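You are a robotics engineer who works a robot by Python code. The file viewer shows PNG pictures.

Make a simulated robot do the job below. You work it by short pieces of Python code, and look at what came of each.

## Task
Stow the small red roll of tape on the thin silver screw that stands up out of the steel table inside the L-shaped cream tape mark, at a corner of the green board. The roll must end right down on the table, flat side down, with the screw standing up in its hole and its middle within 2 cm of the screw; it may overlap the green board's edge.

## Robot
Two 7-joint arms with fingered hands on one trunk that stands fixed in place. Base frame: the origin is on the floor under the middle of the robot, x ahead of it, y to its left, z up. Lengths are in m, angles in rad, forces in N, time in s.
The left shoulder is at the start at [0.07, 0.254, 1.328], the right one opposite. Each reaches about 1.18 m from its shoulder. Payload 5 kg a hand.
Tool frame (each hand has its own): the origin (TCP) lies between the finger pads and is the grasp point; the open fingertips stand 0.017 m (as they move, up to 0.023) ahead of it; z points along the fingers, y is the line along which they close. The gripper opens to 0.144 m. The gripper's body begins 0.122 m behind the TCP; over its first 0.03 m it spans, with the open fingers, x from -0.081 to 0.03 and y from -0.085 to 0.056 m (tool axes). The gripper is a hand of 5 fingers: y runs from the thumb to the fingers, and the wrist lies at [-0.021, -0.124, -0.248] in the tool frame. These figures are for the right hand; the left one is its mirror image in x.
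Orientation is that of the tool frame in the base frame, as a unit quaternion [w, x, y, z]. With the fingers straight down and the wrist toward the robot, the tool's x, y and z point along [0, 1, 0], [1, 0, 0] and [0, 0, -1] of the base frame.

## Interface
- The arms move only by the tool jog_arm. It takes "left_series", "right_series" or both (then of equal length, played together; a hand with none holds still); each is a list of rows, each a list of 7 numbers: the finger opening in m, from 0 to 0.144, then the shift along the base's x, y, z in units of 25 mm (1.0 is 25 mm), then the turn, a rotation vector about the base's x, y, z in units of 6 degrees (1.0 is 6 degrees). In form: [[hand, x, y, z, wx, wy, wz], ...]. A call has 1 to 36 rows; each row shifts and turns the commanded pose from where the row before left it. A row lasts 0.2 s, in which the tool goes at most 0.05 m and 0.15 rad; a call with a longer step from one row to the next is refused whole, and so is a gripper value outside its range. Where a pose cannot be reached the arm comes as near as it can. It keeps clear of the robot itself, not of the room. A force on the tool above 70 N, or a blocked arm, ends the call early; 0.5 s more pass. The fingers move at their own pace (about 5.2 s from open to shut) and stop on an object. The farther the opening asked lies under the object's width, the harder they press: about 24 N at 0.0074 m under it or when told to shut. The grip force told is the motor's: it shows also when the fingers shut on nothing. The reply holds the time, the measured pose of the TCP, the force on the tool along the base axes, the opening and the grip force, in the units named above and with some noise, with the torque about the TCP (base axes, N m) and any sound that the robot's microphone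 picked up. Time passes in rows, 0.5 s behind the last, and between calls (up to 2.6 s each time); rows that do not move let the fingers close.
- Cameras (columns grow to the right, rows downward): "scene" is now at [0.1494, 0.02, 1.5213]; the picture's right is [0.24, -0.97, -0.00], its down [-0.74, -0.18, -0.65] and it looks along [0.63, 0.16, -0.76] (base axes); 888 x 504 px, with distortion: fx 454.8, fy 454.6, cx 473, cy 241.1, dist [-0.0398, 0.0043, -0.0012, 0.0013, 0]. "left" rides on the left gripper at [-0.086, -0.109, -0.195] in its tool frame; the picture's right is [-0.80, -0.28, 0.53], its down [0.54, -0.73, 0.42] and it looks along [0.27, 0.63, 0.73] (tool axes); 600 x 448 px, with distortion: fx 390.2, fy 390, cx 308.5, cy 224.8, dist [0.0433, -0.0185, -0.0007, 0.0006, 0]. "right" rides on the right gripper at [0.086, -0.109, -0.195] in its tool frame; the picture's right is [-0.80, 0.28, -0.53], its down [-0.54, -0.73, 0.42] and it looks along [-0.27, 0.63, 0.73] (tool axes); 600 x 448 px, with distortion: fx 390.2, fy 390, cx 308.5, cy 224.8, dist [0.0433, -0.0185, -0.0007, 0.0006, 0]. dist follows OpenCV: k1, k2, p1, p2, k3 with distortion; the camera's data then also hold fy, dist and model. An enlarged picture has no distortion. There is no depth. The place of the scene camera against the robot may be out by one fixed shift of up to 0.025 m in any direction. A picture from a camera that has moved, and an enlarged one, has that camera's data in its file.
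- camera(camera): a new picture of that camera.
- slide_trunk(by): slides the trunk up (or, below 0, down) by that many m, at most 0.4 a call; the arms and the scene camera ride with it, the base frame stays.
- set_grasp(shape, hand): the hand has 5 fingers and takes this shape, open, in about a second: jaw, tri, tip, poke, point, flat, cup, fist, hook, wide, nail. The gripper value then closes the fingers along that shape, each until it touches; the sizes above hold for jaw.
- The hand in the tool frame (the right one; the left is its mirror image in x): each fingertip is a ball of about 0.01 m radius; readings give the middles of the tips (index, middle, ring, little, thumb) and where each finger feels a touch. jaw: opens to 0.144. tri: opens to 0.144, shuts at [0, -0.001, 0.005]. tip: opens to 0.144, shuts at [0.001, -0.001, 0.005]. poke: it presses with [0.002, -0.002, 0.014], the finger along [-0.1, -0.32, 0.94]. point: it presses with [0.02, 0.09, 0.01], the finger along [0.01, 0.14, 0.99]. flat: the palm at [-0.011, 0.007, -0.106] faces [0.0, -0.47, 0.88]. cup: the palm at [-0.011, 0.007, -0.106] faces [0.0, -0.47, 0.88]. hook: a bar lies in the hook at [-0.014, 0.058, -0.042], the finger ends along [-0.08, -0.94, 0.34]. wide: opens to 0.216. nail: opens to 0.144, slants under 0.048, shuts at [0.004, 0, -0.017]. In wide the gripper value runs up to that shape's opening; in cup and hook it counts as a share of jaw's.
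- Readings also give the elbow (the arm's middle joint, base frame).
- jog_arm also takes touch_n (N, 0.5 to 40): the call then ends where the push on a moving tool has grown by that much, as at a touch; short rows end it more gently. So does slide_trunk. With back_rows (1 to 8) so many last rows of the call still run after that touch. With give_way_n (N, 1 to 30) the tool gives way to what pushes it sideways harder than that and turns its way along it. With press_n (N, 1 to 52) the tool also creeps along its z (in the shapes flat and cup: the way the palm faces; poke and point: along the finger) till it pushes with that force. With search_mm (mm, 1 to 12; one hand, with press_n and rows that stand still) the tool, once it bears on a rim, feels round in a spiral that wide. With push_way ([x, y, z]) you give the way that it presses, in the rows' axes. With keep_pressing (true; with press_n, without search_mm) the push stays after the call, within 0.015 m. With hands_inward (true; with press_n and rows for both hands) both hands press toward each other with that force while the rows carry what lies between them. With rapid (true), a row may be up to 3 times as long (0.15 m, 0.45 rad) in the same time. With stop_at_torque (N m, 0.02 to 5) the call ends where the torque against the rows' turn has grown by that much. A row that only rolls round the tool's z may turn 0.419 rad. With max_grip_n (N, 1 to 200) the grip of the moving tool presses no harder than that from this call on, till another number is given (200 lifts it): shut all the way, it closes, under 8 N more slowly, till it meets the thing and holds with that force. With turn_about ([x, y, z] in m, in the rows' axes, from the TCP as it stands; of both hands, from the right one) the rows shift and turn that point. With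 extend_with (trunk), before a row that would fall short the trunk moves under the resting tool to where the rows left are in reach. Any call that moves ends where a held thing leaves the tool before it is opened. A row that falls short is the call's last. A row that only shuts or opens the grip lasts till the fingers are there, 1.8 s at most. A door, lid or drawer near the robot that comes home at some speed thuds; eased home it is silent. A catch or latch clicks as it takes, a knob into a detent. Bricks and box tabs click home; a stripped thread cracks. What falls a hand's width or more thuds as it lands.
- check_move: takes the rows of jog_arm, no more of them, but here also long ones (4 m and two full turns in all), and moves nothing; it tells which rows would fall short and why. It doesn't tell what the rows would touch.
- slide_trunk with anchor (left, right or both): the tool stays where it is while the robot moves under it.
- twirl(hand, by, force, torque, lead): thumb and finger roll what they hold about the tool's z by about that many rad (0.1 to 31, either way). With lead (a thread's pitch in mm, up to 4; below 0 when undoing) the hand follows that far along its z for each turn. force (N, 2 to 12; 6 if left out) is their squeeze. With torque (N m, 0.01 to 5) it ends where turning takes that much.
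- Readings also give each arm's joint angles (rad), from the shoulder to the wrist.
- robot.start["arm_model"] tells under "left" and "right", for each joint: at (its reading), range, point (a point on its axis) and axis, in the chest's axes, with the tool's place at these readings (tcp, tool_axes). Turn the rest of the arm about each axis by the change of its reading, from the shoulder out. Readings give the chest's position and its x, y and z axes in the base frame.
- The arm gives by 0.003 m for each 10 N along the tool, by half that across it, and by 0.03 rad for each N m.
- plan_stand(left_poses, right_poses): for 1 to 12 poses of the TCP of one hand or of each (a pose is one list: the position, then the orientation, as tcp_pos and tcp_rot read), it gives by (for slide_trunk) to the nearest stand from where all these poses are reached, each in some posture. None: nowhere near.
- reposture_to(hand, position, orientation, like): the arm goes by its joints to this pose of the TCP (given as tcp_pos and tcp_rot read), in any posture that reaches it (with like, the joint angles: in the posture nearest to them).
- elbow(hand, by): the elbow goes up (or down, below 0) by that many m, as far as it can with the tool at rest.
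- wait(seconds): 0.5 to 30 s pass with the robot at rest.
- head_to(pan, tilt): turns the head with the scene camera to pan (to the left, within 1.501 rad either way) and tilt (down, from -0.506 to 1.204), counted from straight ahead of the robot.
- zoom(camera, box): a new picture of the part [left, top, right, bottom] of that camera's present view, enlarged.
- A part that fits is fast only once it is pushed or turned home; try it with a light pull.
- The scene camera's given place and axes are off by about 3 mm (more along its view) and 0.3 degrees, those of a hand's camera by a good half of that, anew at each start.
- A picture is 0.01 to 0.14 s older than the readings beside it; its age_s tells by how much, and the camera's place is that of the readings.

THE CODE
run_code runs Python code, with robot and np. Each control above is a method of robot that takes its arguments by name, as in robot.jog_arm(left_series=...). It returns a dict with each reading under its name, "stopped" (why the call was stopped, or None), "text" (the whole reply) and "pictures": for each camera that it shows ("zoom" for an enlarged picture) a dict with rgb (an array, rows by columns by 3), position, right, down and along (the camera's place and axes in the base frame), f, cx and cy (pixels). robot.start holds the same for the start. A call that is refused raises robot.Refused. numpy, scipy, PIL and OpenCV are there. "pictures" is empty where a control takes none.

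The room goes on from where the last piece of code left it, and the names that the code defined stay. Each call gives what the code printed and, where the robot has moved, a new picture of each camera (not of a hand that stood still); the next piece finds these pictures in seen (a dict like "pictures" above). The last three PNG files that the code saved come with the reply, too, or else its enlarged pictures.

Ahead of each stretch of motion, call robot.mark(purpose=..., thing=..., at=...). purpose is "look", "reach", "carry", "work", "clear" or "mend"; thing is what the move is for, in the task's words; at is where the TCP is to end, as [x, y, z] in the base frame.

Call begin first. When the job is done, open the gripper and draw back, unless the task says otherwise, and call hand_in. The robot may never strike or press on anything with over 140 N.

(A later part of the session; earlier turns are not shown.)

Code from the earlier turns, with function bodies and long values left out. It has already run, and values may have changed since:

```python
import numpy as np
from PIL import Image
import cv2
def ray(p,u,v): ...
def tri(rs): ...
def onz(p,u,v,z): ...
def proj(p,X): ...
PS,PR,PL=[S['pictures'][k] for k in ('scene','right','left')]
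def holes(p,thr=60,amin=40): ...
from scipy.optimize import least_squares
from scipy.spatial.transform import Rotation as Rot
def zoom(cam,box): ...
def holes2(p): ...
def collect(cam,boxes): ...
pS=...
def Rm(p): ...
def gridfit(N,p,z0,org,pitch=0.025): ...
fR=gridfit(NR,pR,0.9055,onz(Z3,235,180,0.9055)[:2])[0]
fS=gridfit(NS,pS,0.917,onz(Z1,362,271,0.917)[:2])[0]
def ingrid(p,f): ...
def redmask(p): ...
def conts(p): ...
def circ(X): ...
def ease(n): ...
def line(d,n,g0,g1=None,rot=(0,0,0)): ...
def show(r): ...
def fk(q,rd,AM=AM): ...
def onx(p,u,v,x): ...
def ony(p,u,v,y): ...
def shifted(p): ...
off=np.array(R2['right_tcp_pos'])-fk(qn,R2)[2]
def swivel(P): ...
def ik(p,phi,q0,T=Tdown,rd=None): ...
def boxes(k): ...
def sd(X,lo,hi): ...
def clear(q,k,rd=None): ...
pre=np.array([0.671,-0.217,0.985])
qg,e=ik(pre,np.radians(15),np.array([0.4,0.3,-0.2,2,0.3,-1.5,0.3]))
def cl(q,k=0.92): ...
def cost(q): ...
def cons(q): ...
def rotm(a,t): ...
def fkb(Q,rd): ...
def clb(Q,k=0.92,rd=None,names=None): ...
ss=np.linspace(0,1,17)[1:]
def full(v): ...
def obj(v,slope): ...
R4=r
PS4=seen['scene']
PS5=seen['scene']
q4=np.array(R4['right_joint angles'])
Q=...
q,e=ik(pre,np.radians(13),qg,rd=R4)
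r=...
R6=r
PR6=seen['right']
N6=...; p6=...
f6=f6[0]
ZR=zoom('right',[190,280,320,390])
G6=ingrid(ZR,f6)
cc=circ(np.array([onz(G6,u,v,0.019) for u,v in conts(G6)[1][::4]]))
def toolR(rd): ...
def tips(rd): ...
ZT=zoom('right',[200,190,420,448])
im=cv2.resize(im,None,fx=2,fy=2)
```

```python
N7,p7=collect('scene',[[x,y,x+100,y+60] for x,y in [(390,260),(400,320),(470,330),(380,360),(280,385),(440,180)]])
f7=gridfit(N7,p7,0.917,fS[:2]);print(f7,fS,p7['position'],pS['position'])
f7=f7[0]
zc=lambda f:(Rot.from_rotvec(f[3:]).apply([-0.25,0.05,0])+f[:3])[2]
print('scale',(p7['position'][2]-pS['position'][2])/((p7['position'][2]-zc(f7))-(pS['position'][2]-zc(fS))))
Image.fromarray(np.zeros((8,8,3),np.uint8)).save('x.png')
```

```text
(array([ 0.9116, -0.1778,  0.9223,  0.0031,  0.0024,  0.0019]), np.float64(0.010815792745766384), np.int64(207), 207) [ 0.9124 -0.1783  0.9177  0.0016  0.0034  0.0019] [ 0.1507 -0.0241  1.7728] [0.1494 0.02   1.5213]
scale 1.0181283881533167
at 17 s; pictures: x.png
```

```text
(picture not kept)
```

```python
cmd=pre.copy();tgt=np.array([0.6738,-0.2212,0.918])
robot.mark(purpose='reach',thing='small red roll of tape',at=[float(v) for v in tgt])
r=robot.jog_arm(right_series=line(tgt-cmd,8,0.08));cmd=tgt.copy();show(r)
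if r['stopped'] is None and abs(r['right_wrist_force'][2])<4:
    r=robot.jog_arm(right_series=[[0.05,0,0,0,0,0,0]]*3,max_grip_n=10);show(r)
R7=r
```

```text
stopped None
time: 18.7
right_tcp_pos: [0.673, -0.2231, 0.9183]
right_tcp_rot: [-0.001, 0.707, 0.707, 0.001]
right_wrist_force: [0.2, 0.3, 0.1]
right_torque: [-0.01, -0.01, 0.02]
right_finger_gap: 0.0793
right_grip_force: 0.1
right_shape: tri
right_fingertips: [[0.0119, 0.0506, 0.0058], [-0.0136, 0.05, 0.0057], [-0.0357, -0.0098, -0.0778], [-0.0526, -0.0119, -0.0872], [-0.0001, -0.0508, 0.0042]]
right_joint angles: [0.049, 0.227, -0.234, 1.768, 0.054, -1.129, 0.298]
right_elbow: [0.127, -0.3507, 1.1237]
right joints allow a turn about the tool's z of: [0.873, -3.665]
trunk travel left (down, up): [-0.676, 0.264]
chest position: [0.0076, -0.0007, 1.5789]
chest axes: [[1.0, 0.0, -0.005], [0.0, 1.0, 0.0005], [0.005, -0.0005, 1.0]]
head pan, tilt: [-0.251, 0.848]
stops so far: 1
stopped None
time: 20.4
right_tcp_pos: [0.6729, -0.223, 0.9184]
right_tcp_rot: [-0.001, 0.707, 0.707, 0.001]
right_wrist_force: [-0.3, -0.6, -0.4]
right_mean force: [0.02, 0.2, -0.09]
right_torque: [-0.05, 0.01, 0.0]
right_finger_gap: 0.054
right_grip_force: 10.2
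right_shape: tri
right_fingertips: [[0.0124, 0.0366, 0.0062], [-0.0126, 0.0356, 0.0054], [-0.0355, -0.0094, -0.0901], [-0.0521, -0.0093, -0.0978], [0.0002, -0.0381, 0.0037]]
right_touch: [[0.011, 0.0302, 0.0065], [-0.0083, 0.0287, 0.0057], -, -, [0.0007, -0.0288, 0.0049]]
right_joint angles: [0.047, 0.227, -0.234, 1.768, 0.054, -1.129, 0.3]
right_elbow: [0.127, -0.3507, 1.1237]
right joints allow a turn about the tool's z of: [0.873, -3.665]
trunk travel left (down, up): [-0.676, 0.264]
chest position: [0.0076, -0.0006, 1.5789]
chest axes: [[1.0, 0.0, -0.005], [0.0, 1.0, 0.0004], [0.005, -0.0004, 1.0]]
head pan, tilt: [-0.251, 0.848]
stops so far: 1
at 20 s; pictures: scene, right
```

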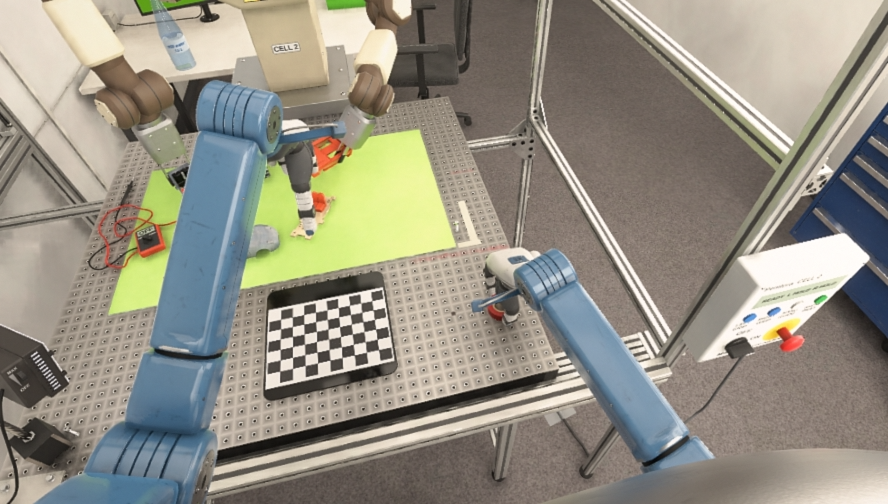

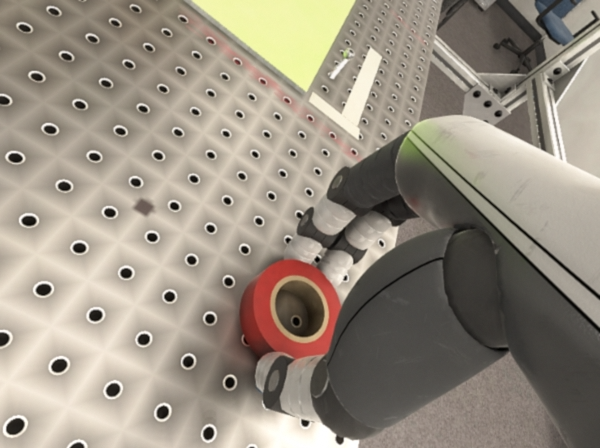

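```python
PIT=0.0254
N8,p8=collect('right',[[x,y,x+150,y+110] for x,y in [(0,10),(0,120),(0,230),(130,60),(130,160),(80,320),(300,20)]])
f8=gridfit(N8,p8,0.8985,np.array([0.9288,-0.1789]),PIT);print(f8);f8=f8[0]
ZR8=zoom('right',[230,250,360,375]);G8=ingrid(ZR8,f8);cc=circ(np.array([onz(G8,u,v,0.0193) for u,v in conts(G8)[1][::4]]));print(cc)
rc=Rot.from_rotvec(f8[3:]).apply(np.r_[cc[0][:2],0])+f8[:3];print('roll',rc)
assert np.linalg.norm(rc[:2]-[0.673,-0.222])<0.005
D=np.r_[f8[:2]+[0,-0.005]-rc[:2],0.056];print(D)
def bez(C,n,g):
    t=ease(n)[:,None];C=[np.array(c,float) for c in C]
    P=(1-t)**3*C[0]+3*(1-t)**2*t*C[1]+3*(1-t)*t*t*C[2]+t**3*C[3]
    return [[float(g)]+[float(v) for v in d/0.025]+[0,0,0] for d in np.diff(P,axis=0)]
rows=bez([[0,0,0],[0,0,0.08],[D[0]*0.65,D[1]*0.65,0.085],D],15,0.05)
ck=robot.check_move(right_series=rows)['text'];print(ck)
robot.mark(purpose='carry',thing='small red roll of tape',at=[float(v) for v in np.array(R7['right_tcp_pos'])+[D[0],D[1],0.003]])
if 'every row is in reach' in ck:
    r=robot.jog_arm(right_series=rows);show(r);R8=r
Image.fromarray(np.zeros((8,8,3),np.uint8)).save('x.png')
```

```text
(array([ 0.9288, -0.1786,  0.8971, -0.0006, -0.0013,  0.001 ]), np.float64(0.01298498041168994), np.int64(55), 55)
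(array([-0.2547, -0.0422,  0.0205]), np.float64(5.1772696941774005e-05))
roll [ 0.6741 -0.221   0.8968]
[0.2546 0.0375 0.056 ]
every row is in reach
right fingertips at the last pose, as now bent (base frame): [[0.965, -0.172, 0.968], [0.964, -0.197, 0.969], [0.919, -0.219, 1.064], [0.919, -0.236, 1.072], [0.89, -0.184, 0.97]]
stopped None
time: 23.9
right_tcp_pos: [0.9291, -0.185, 0.973]
right_tcp_rot: [0.0, 0.707, 0.708, -0.002]
right_wrist_force: [0.3, -0.1, -0.7]
right_torque: [-0.01, 0.02, -0.01]
right_finger_gap: 0.054
right_grip_force: 10.0
right_shape: tri
right_fingertips: [[0.0124, 0.0366, 0.0062], [-0.0126, 0.0356, 0.0054], [-0.0363, -0.0063, -0.0931], [-0.0527, -0.0067, -0.1005], [0.0002, -0.0381, 0.0037]]
right_touch: [[0.0113, 0.0307, 0.0057], [-0.009, 0.0291, 0.0053], -, -, [0.0009, -0.029, 0.0044]]
right_joint angles: [0.66, 0.18, -0.456, 1.084, 0.194, -1.023, 0.356]
right_elbow: [0.3792, -0.3202, 1.2286]
right joints allow a turn about the tool's z of: [1.222, -1.047]
trunk travel left (down, up): [-0.676, 0.264]
chest position: [0.0119, -0.0005, 1.578]
chest axes: [[1.0, 0.0, -0.0065], [0.0, 1.0, 0.0002], [0.0065, -0.0002, 1.0]]
head pan, tilt: [-0.251, 0.848]
stops so far: 1
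at 24 s; pictures: scene, right, x.png
```

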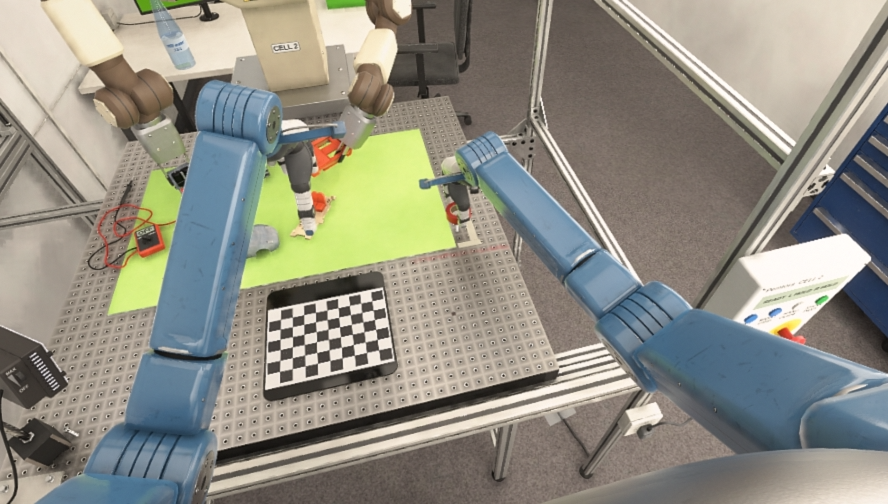

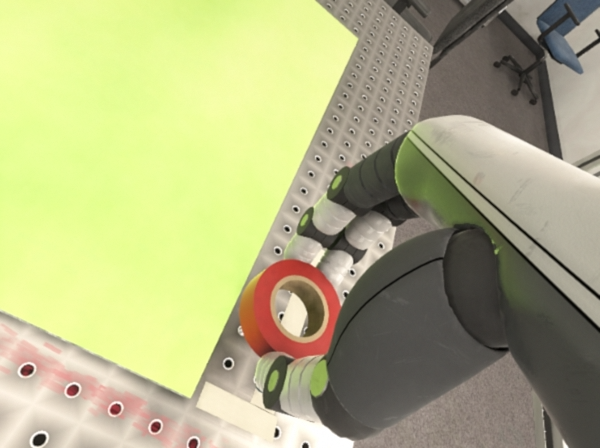

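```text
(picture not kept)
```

```python
N9,p9=collect('right',[[x,y,x+120,y+90] for x,y in [(0,340),(90,355),(200,355),(250,150),(300,70),(230,200)]])
f9=gridfit(N9,p9,0.8975,np.array([0.9288,-0.1789]),PIT);print(f9);f9=f9[0]
ZR9=zoom('right',[215,250,360,375]);G9=ingrid(ZR9,f9)
def roll3d(G,z0):
    ct=conts(G)[1][::4]
    zz=least_squares(lambda z:[circ(np.array([onz(G,u,v,z[0]) for u,v in ct]))[0][2]*1000-cc[0][2]*1000],[z0],diff_step=1e-2).x[0]
    return zz,circ(np.array([onz(G,u,v,zz) for u,v in ct]))
print(roll3d(G9,0.074))
im=ZR9['rgb'].copy()
for X in ([0,0,0],[0,0,0.033]):
    u,v=proj(G9,np.array(X,float))[0];cv2.drawMarker(im,(int(u),int(v)),(0,0,255),cv2.MARKER_CROSS,14,1)
Image.fromarray(im).save('above.png')
ZS9=zoom('scene',[420,180,510,255]);Image.fromarray(ZS9['rgb']).save('above_scene.png')
```

```text
(array([ 0.9285, -0.179 ,  0.8975, -0.0001, -0.0003,  0.001 ]), np.float64(0.00918754557509352), np.int64(27), 27)
(np.float64(0.07429065416512046), (array([-0.0003, -0.005 ,  0.0205]), np.float64(7.72949748605275e-05)))
at 24 s; pictures: above.png, above_scene.png
```

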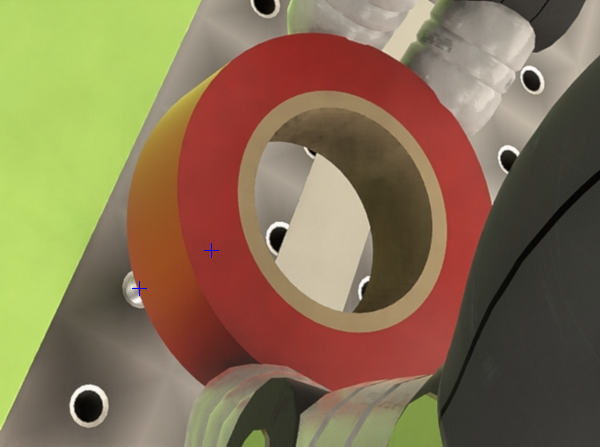

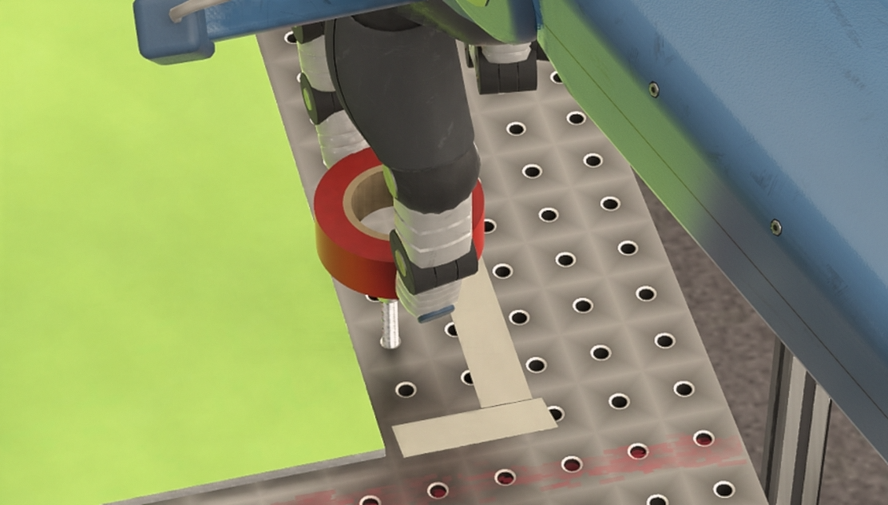

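```python
dz=np.array([2,4,5,5,5,5,5,5,4,3,2.5,2,1.5,1,1,1,1,1,1,0.7])/1000
w=np.r_[dz[:11]/dz[:11].sum(),np.zeros(len(dz)-11)]
rows=[[0.05,0.0005*k/0.025,-0.0015*k/0.025,-z/0.025,4/6*k,0,0] for z,k in zip(dz,w)]
rows=[[float(v) for v in x] for x in rows];print(dz.sum())
robot.mark(purpose='carry',thing='small red roll of tape',at=[0.9295,-0.1865,0.920])
r=robot.jog_arm(right_series=rows,touch_n=3);show(r);R9=r
ZR10=zoom('right',[215,250,360,375]);ZS10=zoom('scene',[420,190,510,265])
```

```text
0.055700000000000006
stopped None
time: 28.4
right_tcp_pos: [0.9293, -0.1853, 0.9183]
right_tcp_rot: [-0.024, 0.707, 0.706, 0.023]
right_wrist_force: [0.0, -0.1, -0.4]
right_torque: [-0.02, -0.02, -0.01]
right_finger_gap: 0.0499
right_grip_force: 4.5
right_shape: tri
right_fingertips: [[0.0129, 0.039, 0.0058], [-0.0131, 0.0297, 0.0043], [-0.0363, -0.0063, -0.0931], [-0.0527, -0.0067, -0.1005], [0.0009, -0.0368, 0.0034]]
right_touch: [[0.0114, 0.031, 0.006], -, -, -, [0.0023, -0.0278, 0.0045]]
right_joint angles: [0.653, 0.161, -0.431, 0.942, 0.253, -0.867, 0.316]
right_elbow: [0.3778, -0.313, 1.2306]
right joints allow a turn about the tool's z of: [1.047, -0.873]
trunk travel left (down, up): [-0.676, 0.264]
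chest position: [0.0117, -0.0005, 1.578]
chest axes: [[1.0, 0.0, -0.0064], [0.0, 1.0, 0.0003], [0.0064, -0.0003, 1.0]]
head pan, tilt: [-0.251, 0.848]
stops so far: 1
at 28 s; pictures: scene, right, 092_zoom.png, 093_zoom.png
```

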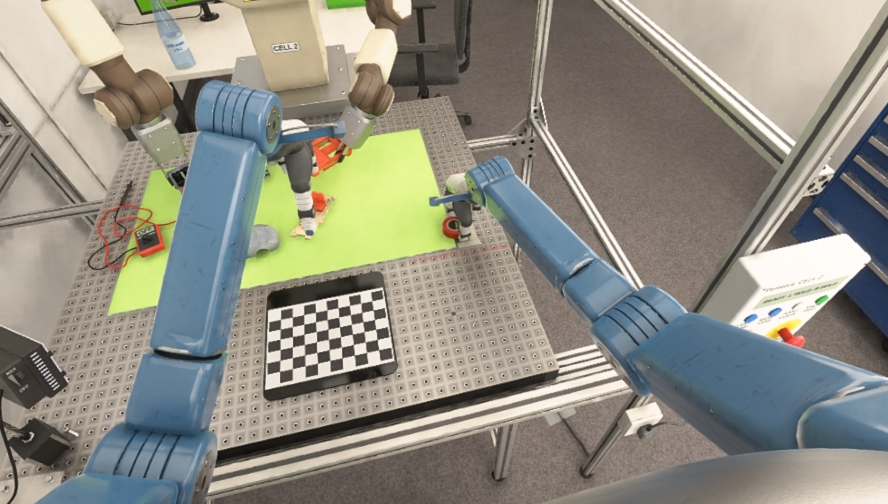

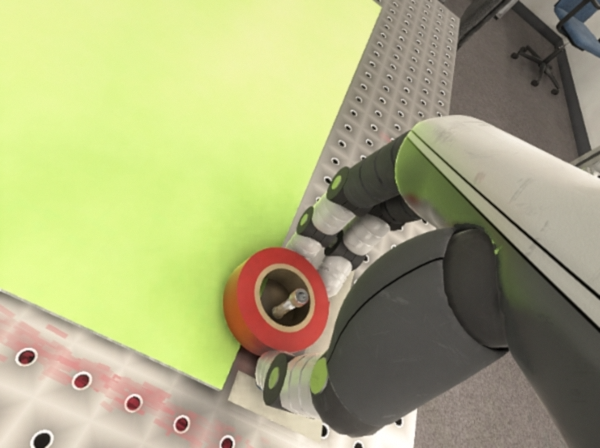

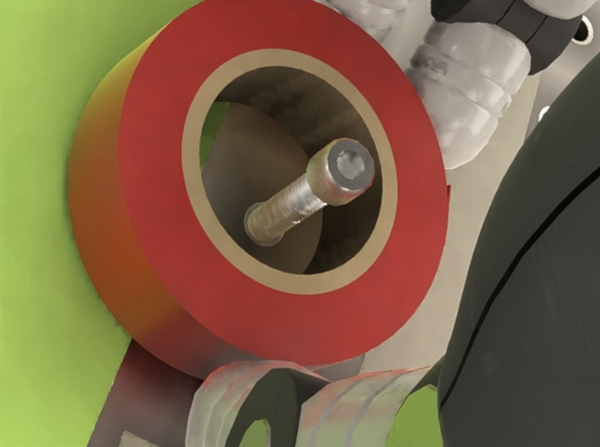

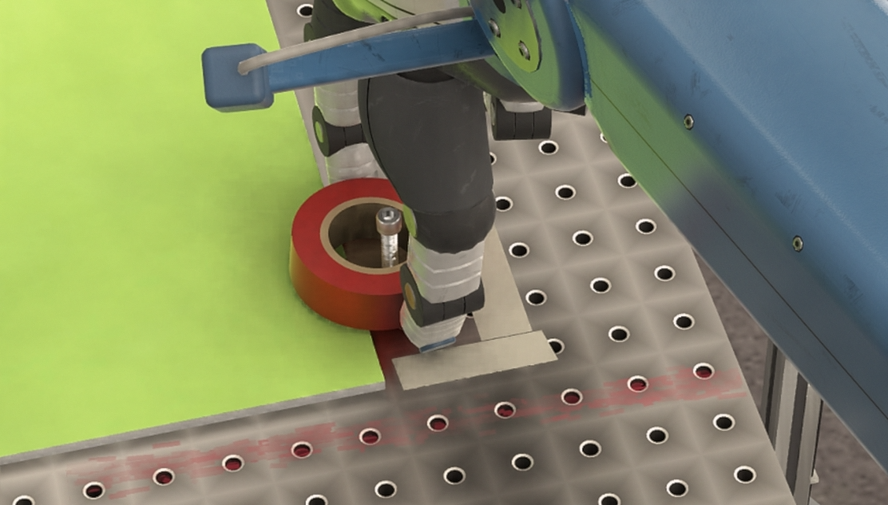

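```python
N10,p10=collect('right',[[x,y,x+120,y+90] for x,y in [(0,330),(90,355),(200,355),(300,355),(270,140),(320,60),(350,10)]])
f10=gridfit(N10,p10,0.8975,np.array([0.9288,-0.1789]),PIT);print(f10);f10=f10[0]
ZR10=zoom('right',[205,235,360,375]);G10=ingrid(ZR10,f10)
def rollpose(Gs,x0):
    data=[(G,np.array([ray(G,u,v)[1] for u,v in conts(G)[1][::3]])) for G in Gs]
    def res(x):
        n=Rot.from_rotvec([x[3],x[4],0]).apply([0,0,1]);out=[]
        for G,d in data:
            o=np.array(G['position']);X=o+d*(((x[:3]-o)@n)/(d@n))[:,None]
            out.append((np.linalg.norm(X-x[:3],axis=1)-cc[0][2])*1000)
        return np.concatenate(out)
    s=least_squares(res,x0,x_scale=[.001,.001,.001,.02,.02]);x=s.x
    n=Rot.from_rotvec([x[3],x[4],0]).apply([0,0,1]);tilt=np.arccos(n[2])
    return dict(mid=x[:3]-n*0.00965,tilt=np.degrees(x[3:]),lowest=x[2]-0.0193*n[2]-0.031*np.sin(tilt),rms=s.fun.std())
print(rollpose([G10],np.array([0,0.005,0.022,0.08,0])))
```

```text
(array([ 0.9297, -0.1777,  0.8983,  0.0005, -0.0008,  0.0022]), np.float64(0.010883440309455983), np.int64(18), 18)
{'mid': array([-0.0002,  0.0067,  0.014 ]), 'tilt': array([5.2489, 0.3011]), 'lowest': np.float64(0.0015538581930573964), 'rms': np.float64(0.052533437974774076)}
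at 28 s; pictures: 100_zoom.png, 101_zoom.png, 102_zoom.png
```

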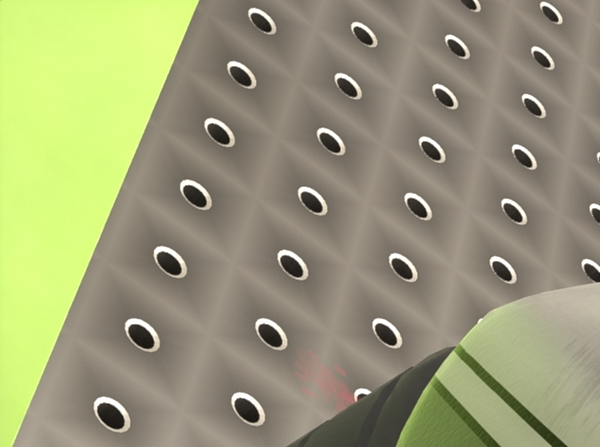

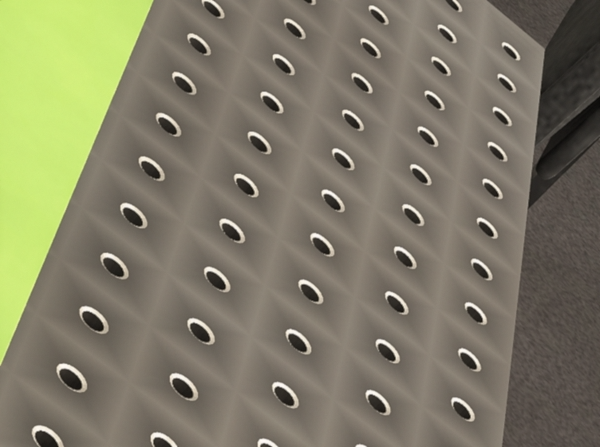

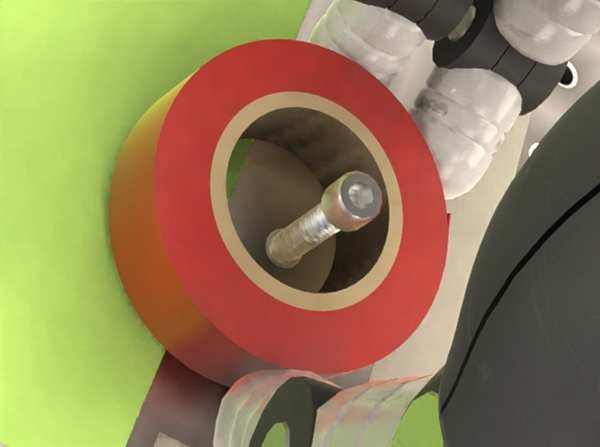

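```python
d=np.array([0,-0.011,-0.001])
robot.mark(purpose='mend',thing='small red roll of tape',at=[float(v) for v in np.array(R9['right_tcp_pos'])+d])
r=robot.jog_arm(right_series=line(d,5,0.05),touch_n=4);show(r);R10=r
N10,p10=collect('right',[[x,y,x+120,y+90] for x,y in [(0,330),(90,355),(200,355),(300,355),(270,140),(320,60),(350,10)]])
f10=gridfit(N10,p10,0.8975,np.array([0.9288,-0.1789]),PIT);print(f10);f10=f10[0]
ZR10=zoom('right',[195,225,360,375]);G10=ingrid(ZR10,f10)
print(rollpose([G10],np.array([0,0.0,0.022,0.08,0])))
Image.fromarray(ZR10['rgb']).save('set.png')
```

```text
stopped stopped in row 5 (right hand): the force on the tool changed by as much as was asked; the commanded pose now lies on the row's line, as far along as the tool got
time: 29.9
right_tcp_pos: [0.9293, -0.1902, 0.9193]
right_tcp_rot: [-0.024, 0.707, 0.706, 0.024]
right_wrist_force: [0.6, 2.5, 0.9]
right_torque: [0.05, -0.03, 0.02]
right_finger_gap: 0.0498
right_grip_force: 9.5
right_shape: tri
right_fingertips: [[0.0128, 0.0388, 0.0062], [-0.0127, 0.0312, 0.0046], [-0.0348, -0.0064, -0.0927], [-0.0527, -0.0082, -0.0997], [0.0012, -0.0365, 0.0037]]
right_touch: [[0.0116, 0.0323, 0.0062], [-0.0052, 0.0251, 0.0041], -, -, [0.002, -0.0278, 0.0045]]
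right_joint angles: [0.651, 0.164, -0.428, 0.942, 0.26, -0.866, 0.309]
right_elbow: [0.3777, -0.3159, 1.2281]
right joints allow a turn about the tool's z of: [1.047, -0.873]
trunk travel left (down, up): [-0.676, 0.264]
chest position: [0.0115, -0.0002, 1.578]
chest axes: [[1.0, -0.0001, -0.0063], [0.0001, 1.0, 0.0], [0.0063, 0.0, 1.0]]
head pan, tilt: [-0.251, 0.848]
stops so far: 1
stopped in row 5 (right hand): the force on the tool changed by as much as was asked; the commanded pose now lies on the row's line, as far along as the tool got
(array([ 0.9294, -0.1791,  0.8972, -0.0002, -0.0002,  0.0027]), np.float64(0.010555823468080816), np.int64(18), 18)
{'mid': array([0.0001, 0.0036, 0.0141]), 'tilt': array([8.2588, 0.8349]), 'lowest': np.float64(0.0001005357653823917), 'rms': np.float64(0.062476740957732445)}
at 30 s; pictures: scene, right, set.png
```

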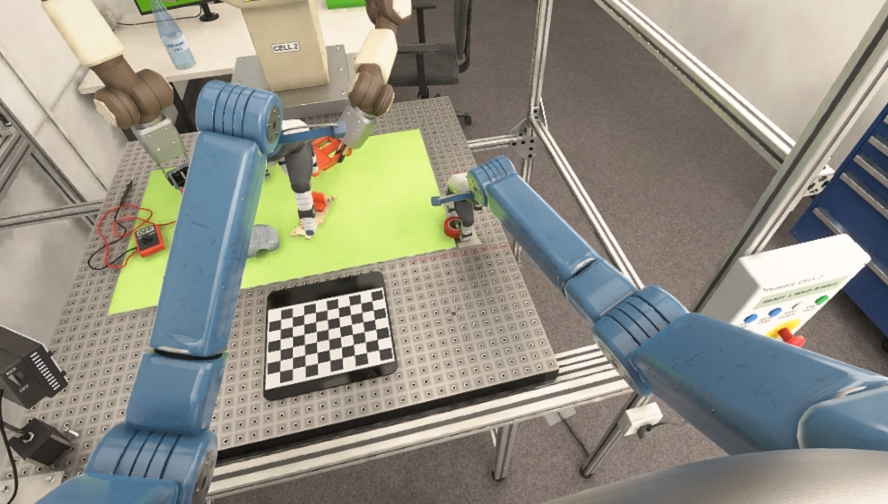

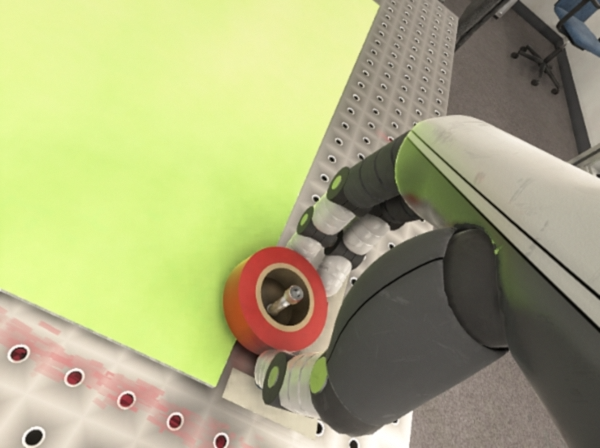

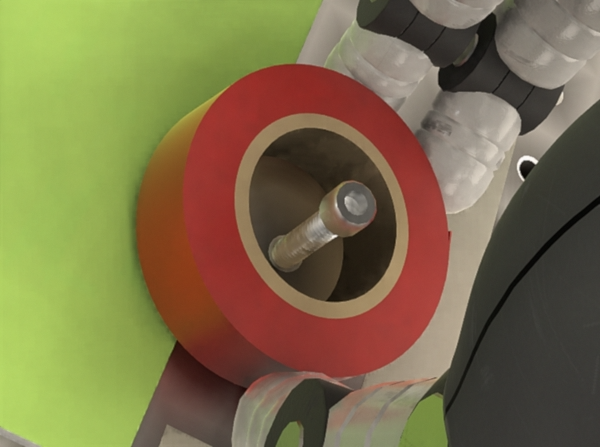

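```python
d=np.array([-0.06,0,0.13])
robot.mark(purpose='clear',thing='small red roll of tape',at=[float(v) for v in np.array(R10['right_tcp_pos'])+d])
rows=[[0.088,0,0,0,0,0,0]]+bez([[0,0,0],[0,0,0.07],[0,0,0.11],d],10,0.088)
r=robot.jog_arm(right_series=rows);show(r);R11=r
```

```text
stopped None
time: 33.8
right_tcp_pos: [0.869, -0.1902, 1.0472]
right_tcp_rot: [-0.023, 0.707, 0.706, 0.023]
right_wrist_force: [0.3, 0.1, 0.7]
right_torque: [-0.01, 0.02, -0.02]
right_finger_gap: 0.0885
right_grip_force: 0.1
right_shape: tri
right_fingertips: [[0.013, 0.0532, 0.0049], [-0.0114, 0.0536, 0.0053], [-0.0353, -0.0099, -0.0784], [-0.0525, -0.011, -0.088], [0.0, -0.0549, 0.0038]]
right_joint angles: [0.548, 0.258, -0.391, 1.438, 0.26, -1.227, 0.382]
right_elbow: [0.3351, -0.3584, 1.2087]
right joints allow a turn about the tool's z of: [2.094, -1.745]
trunk travel left (down, up): [-0.676, 0.264]
chest position: [0.01, -0.0012, 1.5773]
chest axes: [[1.0, 0.0, -0.0061], [0.0, 1.0, 0.0004], [0.0061, -0.0004, 1.0]]
head pan, tilt: [-0.251, 0.848]
stops so far: 1
at 34 s; pictures: scene, right
```

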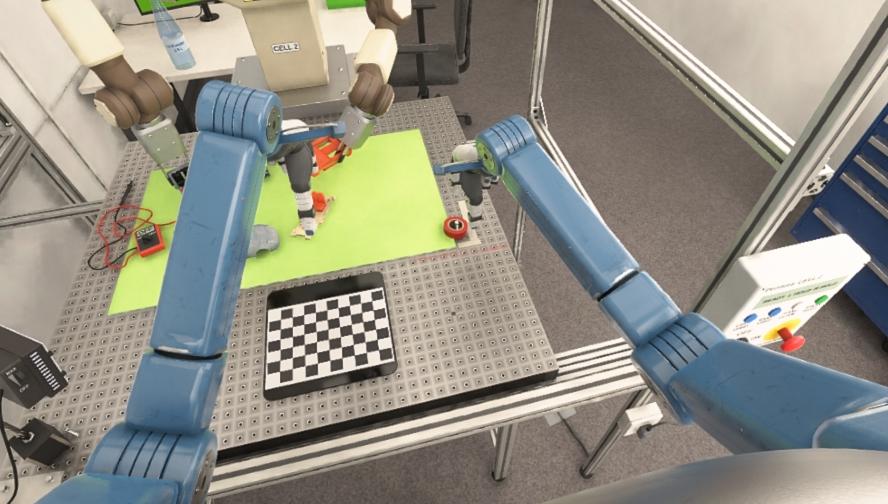

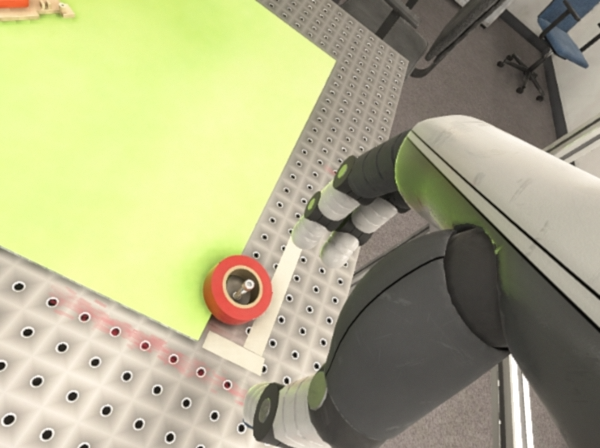

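```python
N11,p11=collect('right',[[x,y,x+120,y+90] for x,y in [(0,270),(0,355),(120,350),(250,290),(260,130),(320,60)]])
f11=gridfit(N11,p11,0.8975,np.array([0.9288,-0.1789]),PIT);print(f11);f11=f11[0]
N12,p12=collect('scene',[[x,y,x+100,y+60] for x,y in [(390,260),(400,320),(470,330),(380,360),(280,385),(450,240)]])
f12=gridfit(N12,p12,0.9087,np.array([0.9238,-0.1803]),PIT);print(f12);f12=f12[0]
ZR11=zoom('right',[185,240,295,340]);ZS11=zoom('scene',[420,195,500,260]);ZB11=zoom('scene',[700,240,880,365])
Ga,Gb=ingrid(ZR11,f11),ingrid(ZS11,f12)
print(rollpose([Ga],np.array([0,0.0,0.022,0.08,0])));print(rollpose([Ga,Gb],np.array([0,0.0,0.022,0.08,0])))
for n,z in (('a',ZR11),('b',ZS11),('c',ZB11)):Image.fromarray(z['rgb']).save('end_%s.png'%n)
```

```text
(array([ 0.9288, -0.1782,  0.8974,  0.0019, -0.0006,  0.0029]), np.float64(0.009935292170104582), np.int64(73), 73)
(array([ 0.9239, -0.1802,  0.9087,  0.0028,  0.0023,  0.0018]), np.float64(0.010859734774698593), np.int64(215), 215)
{'mid': array([-0.    ,  0.0038,  0.0138]), 'tilt': array([ 7.0047, -0.0175]), 'lowest': np.float64(0.00045844146534065747), 'rms': np.float64(0.05811314638005201)}
{'mid': array([0.0004, 0.0037, 0.0132]), 'tilt': array([ 6.8235, -0.3607]), 'lowest': np.float64(-9.326853881375021e-05), 'rms': np.float64(0.08658502276745779)}
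at 34 s; pictures: end_a.png, end_b.png, end_c.png
```

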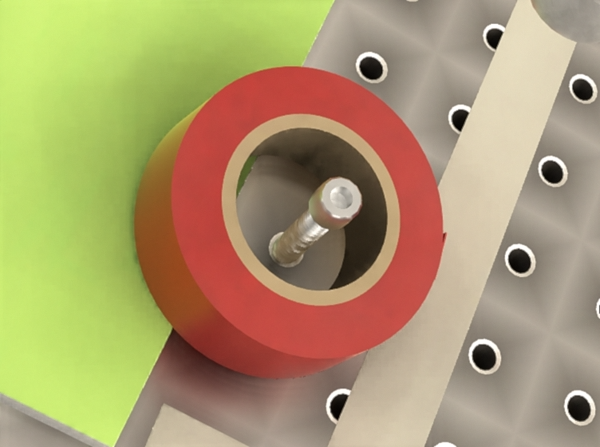

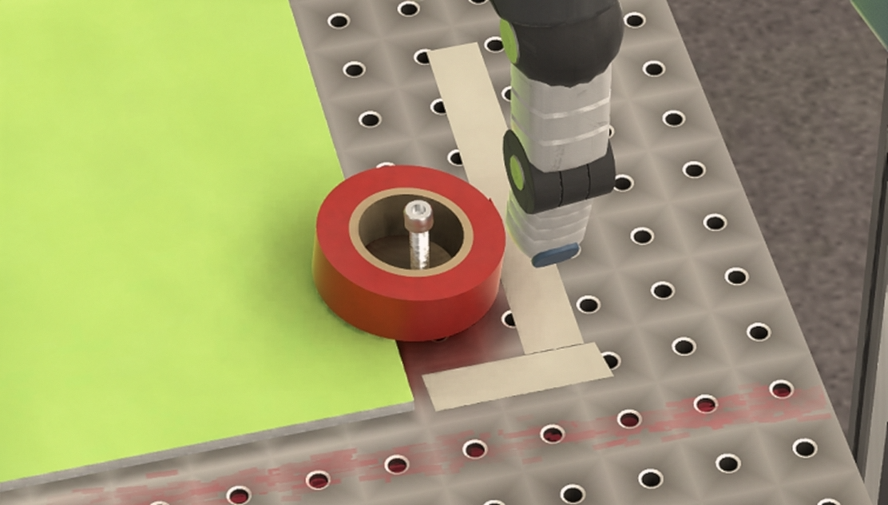

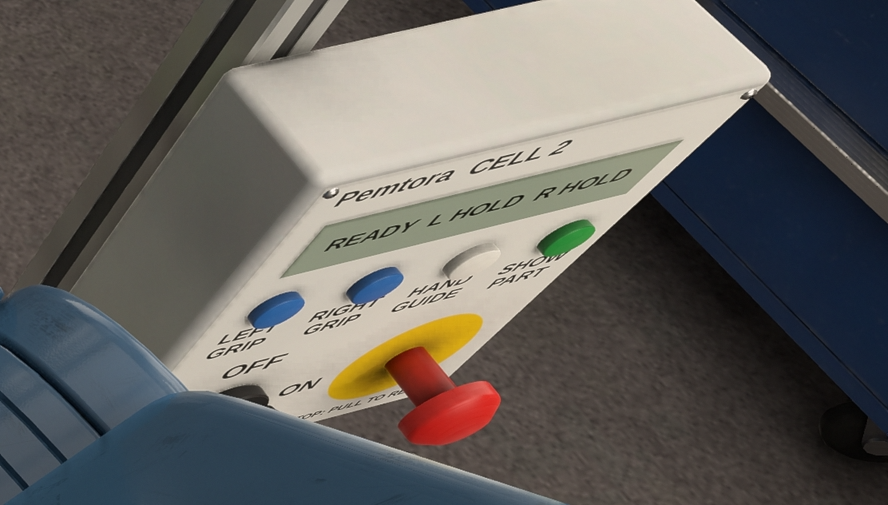

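Request:
hand_in()

```text
Handed in.
```

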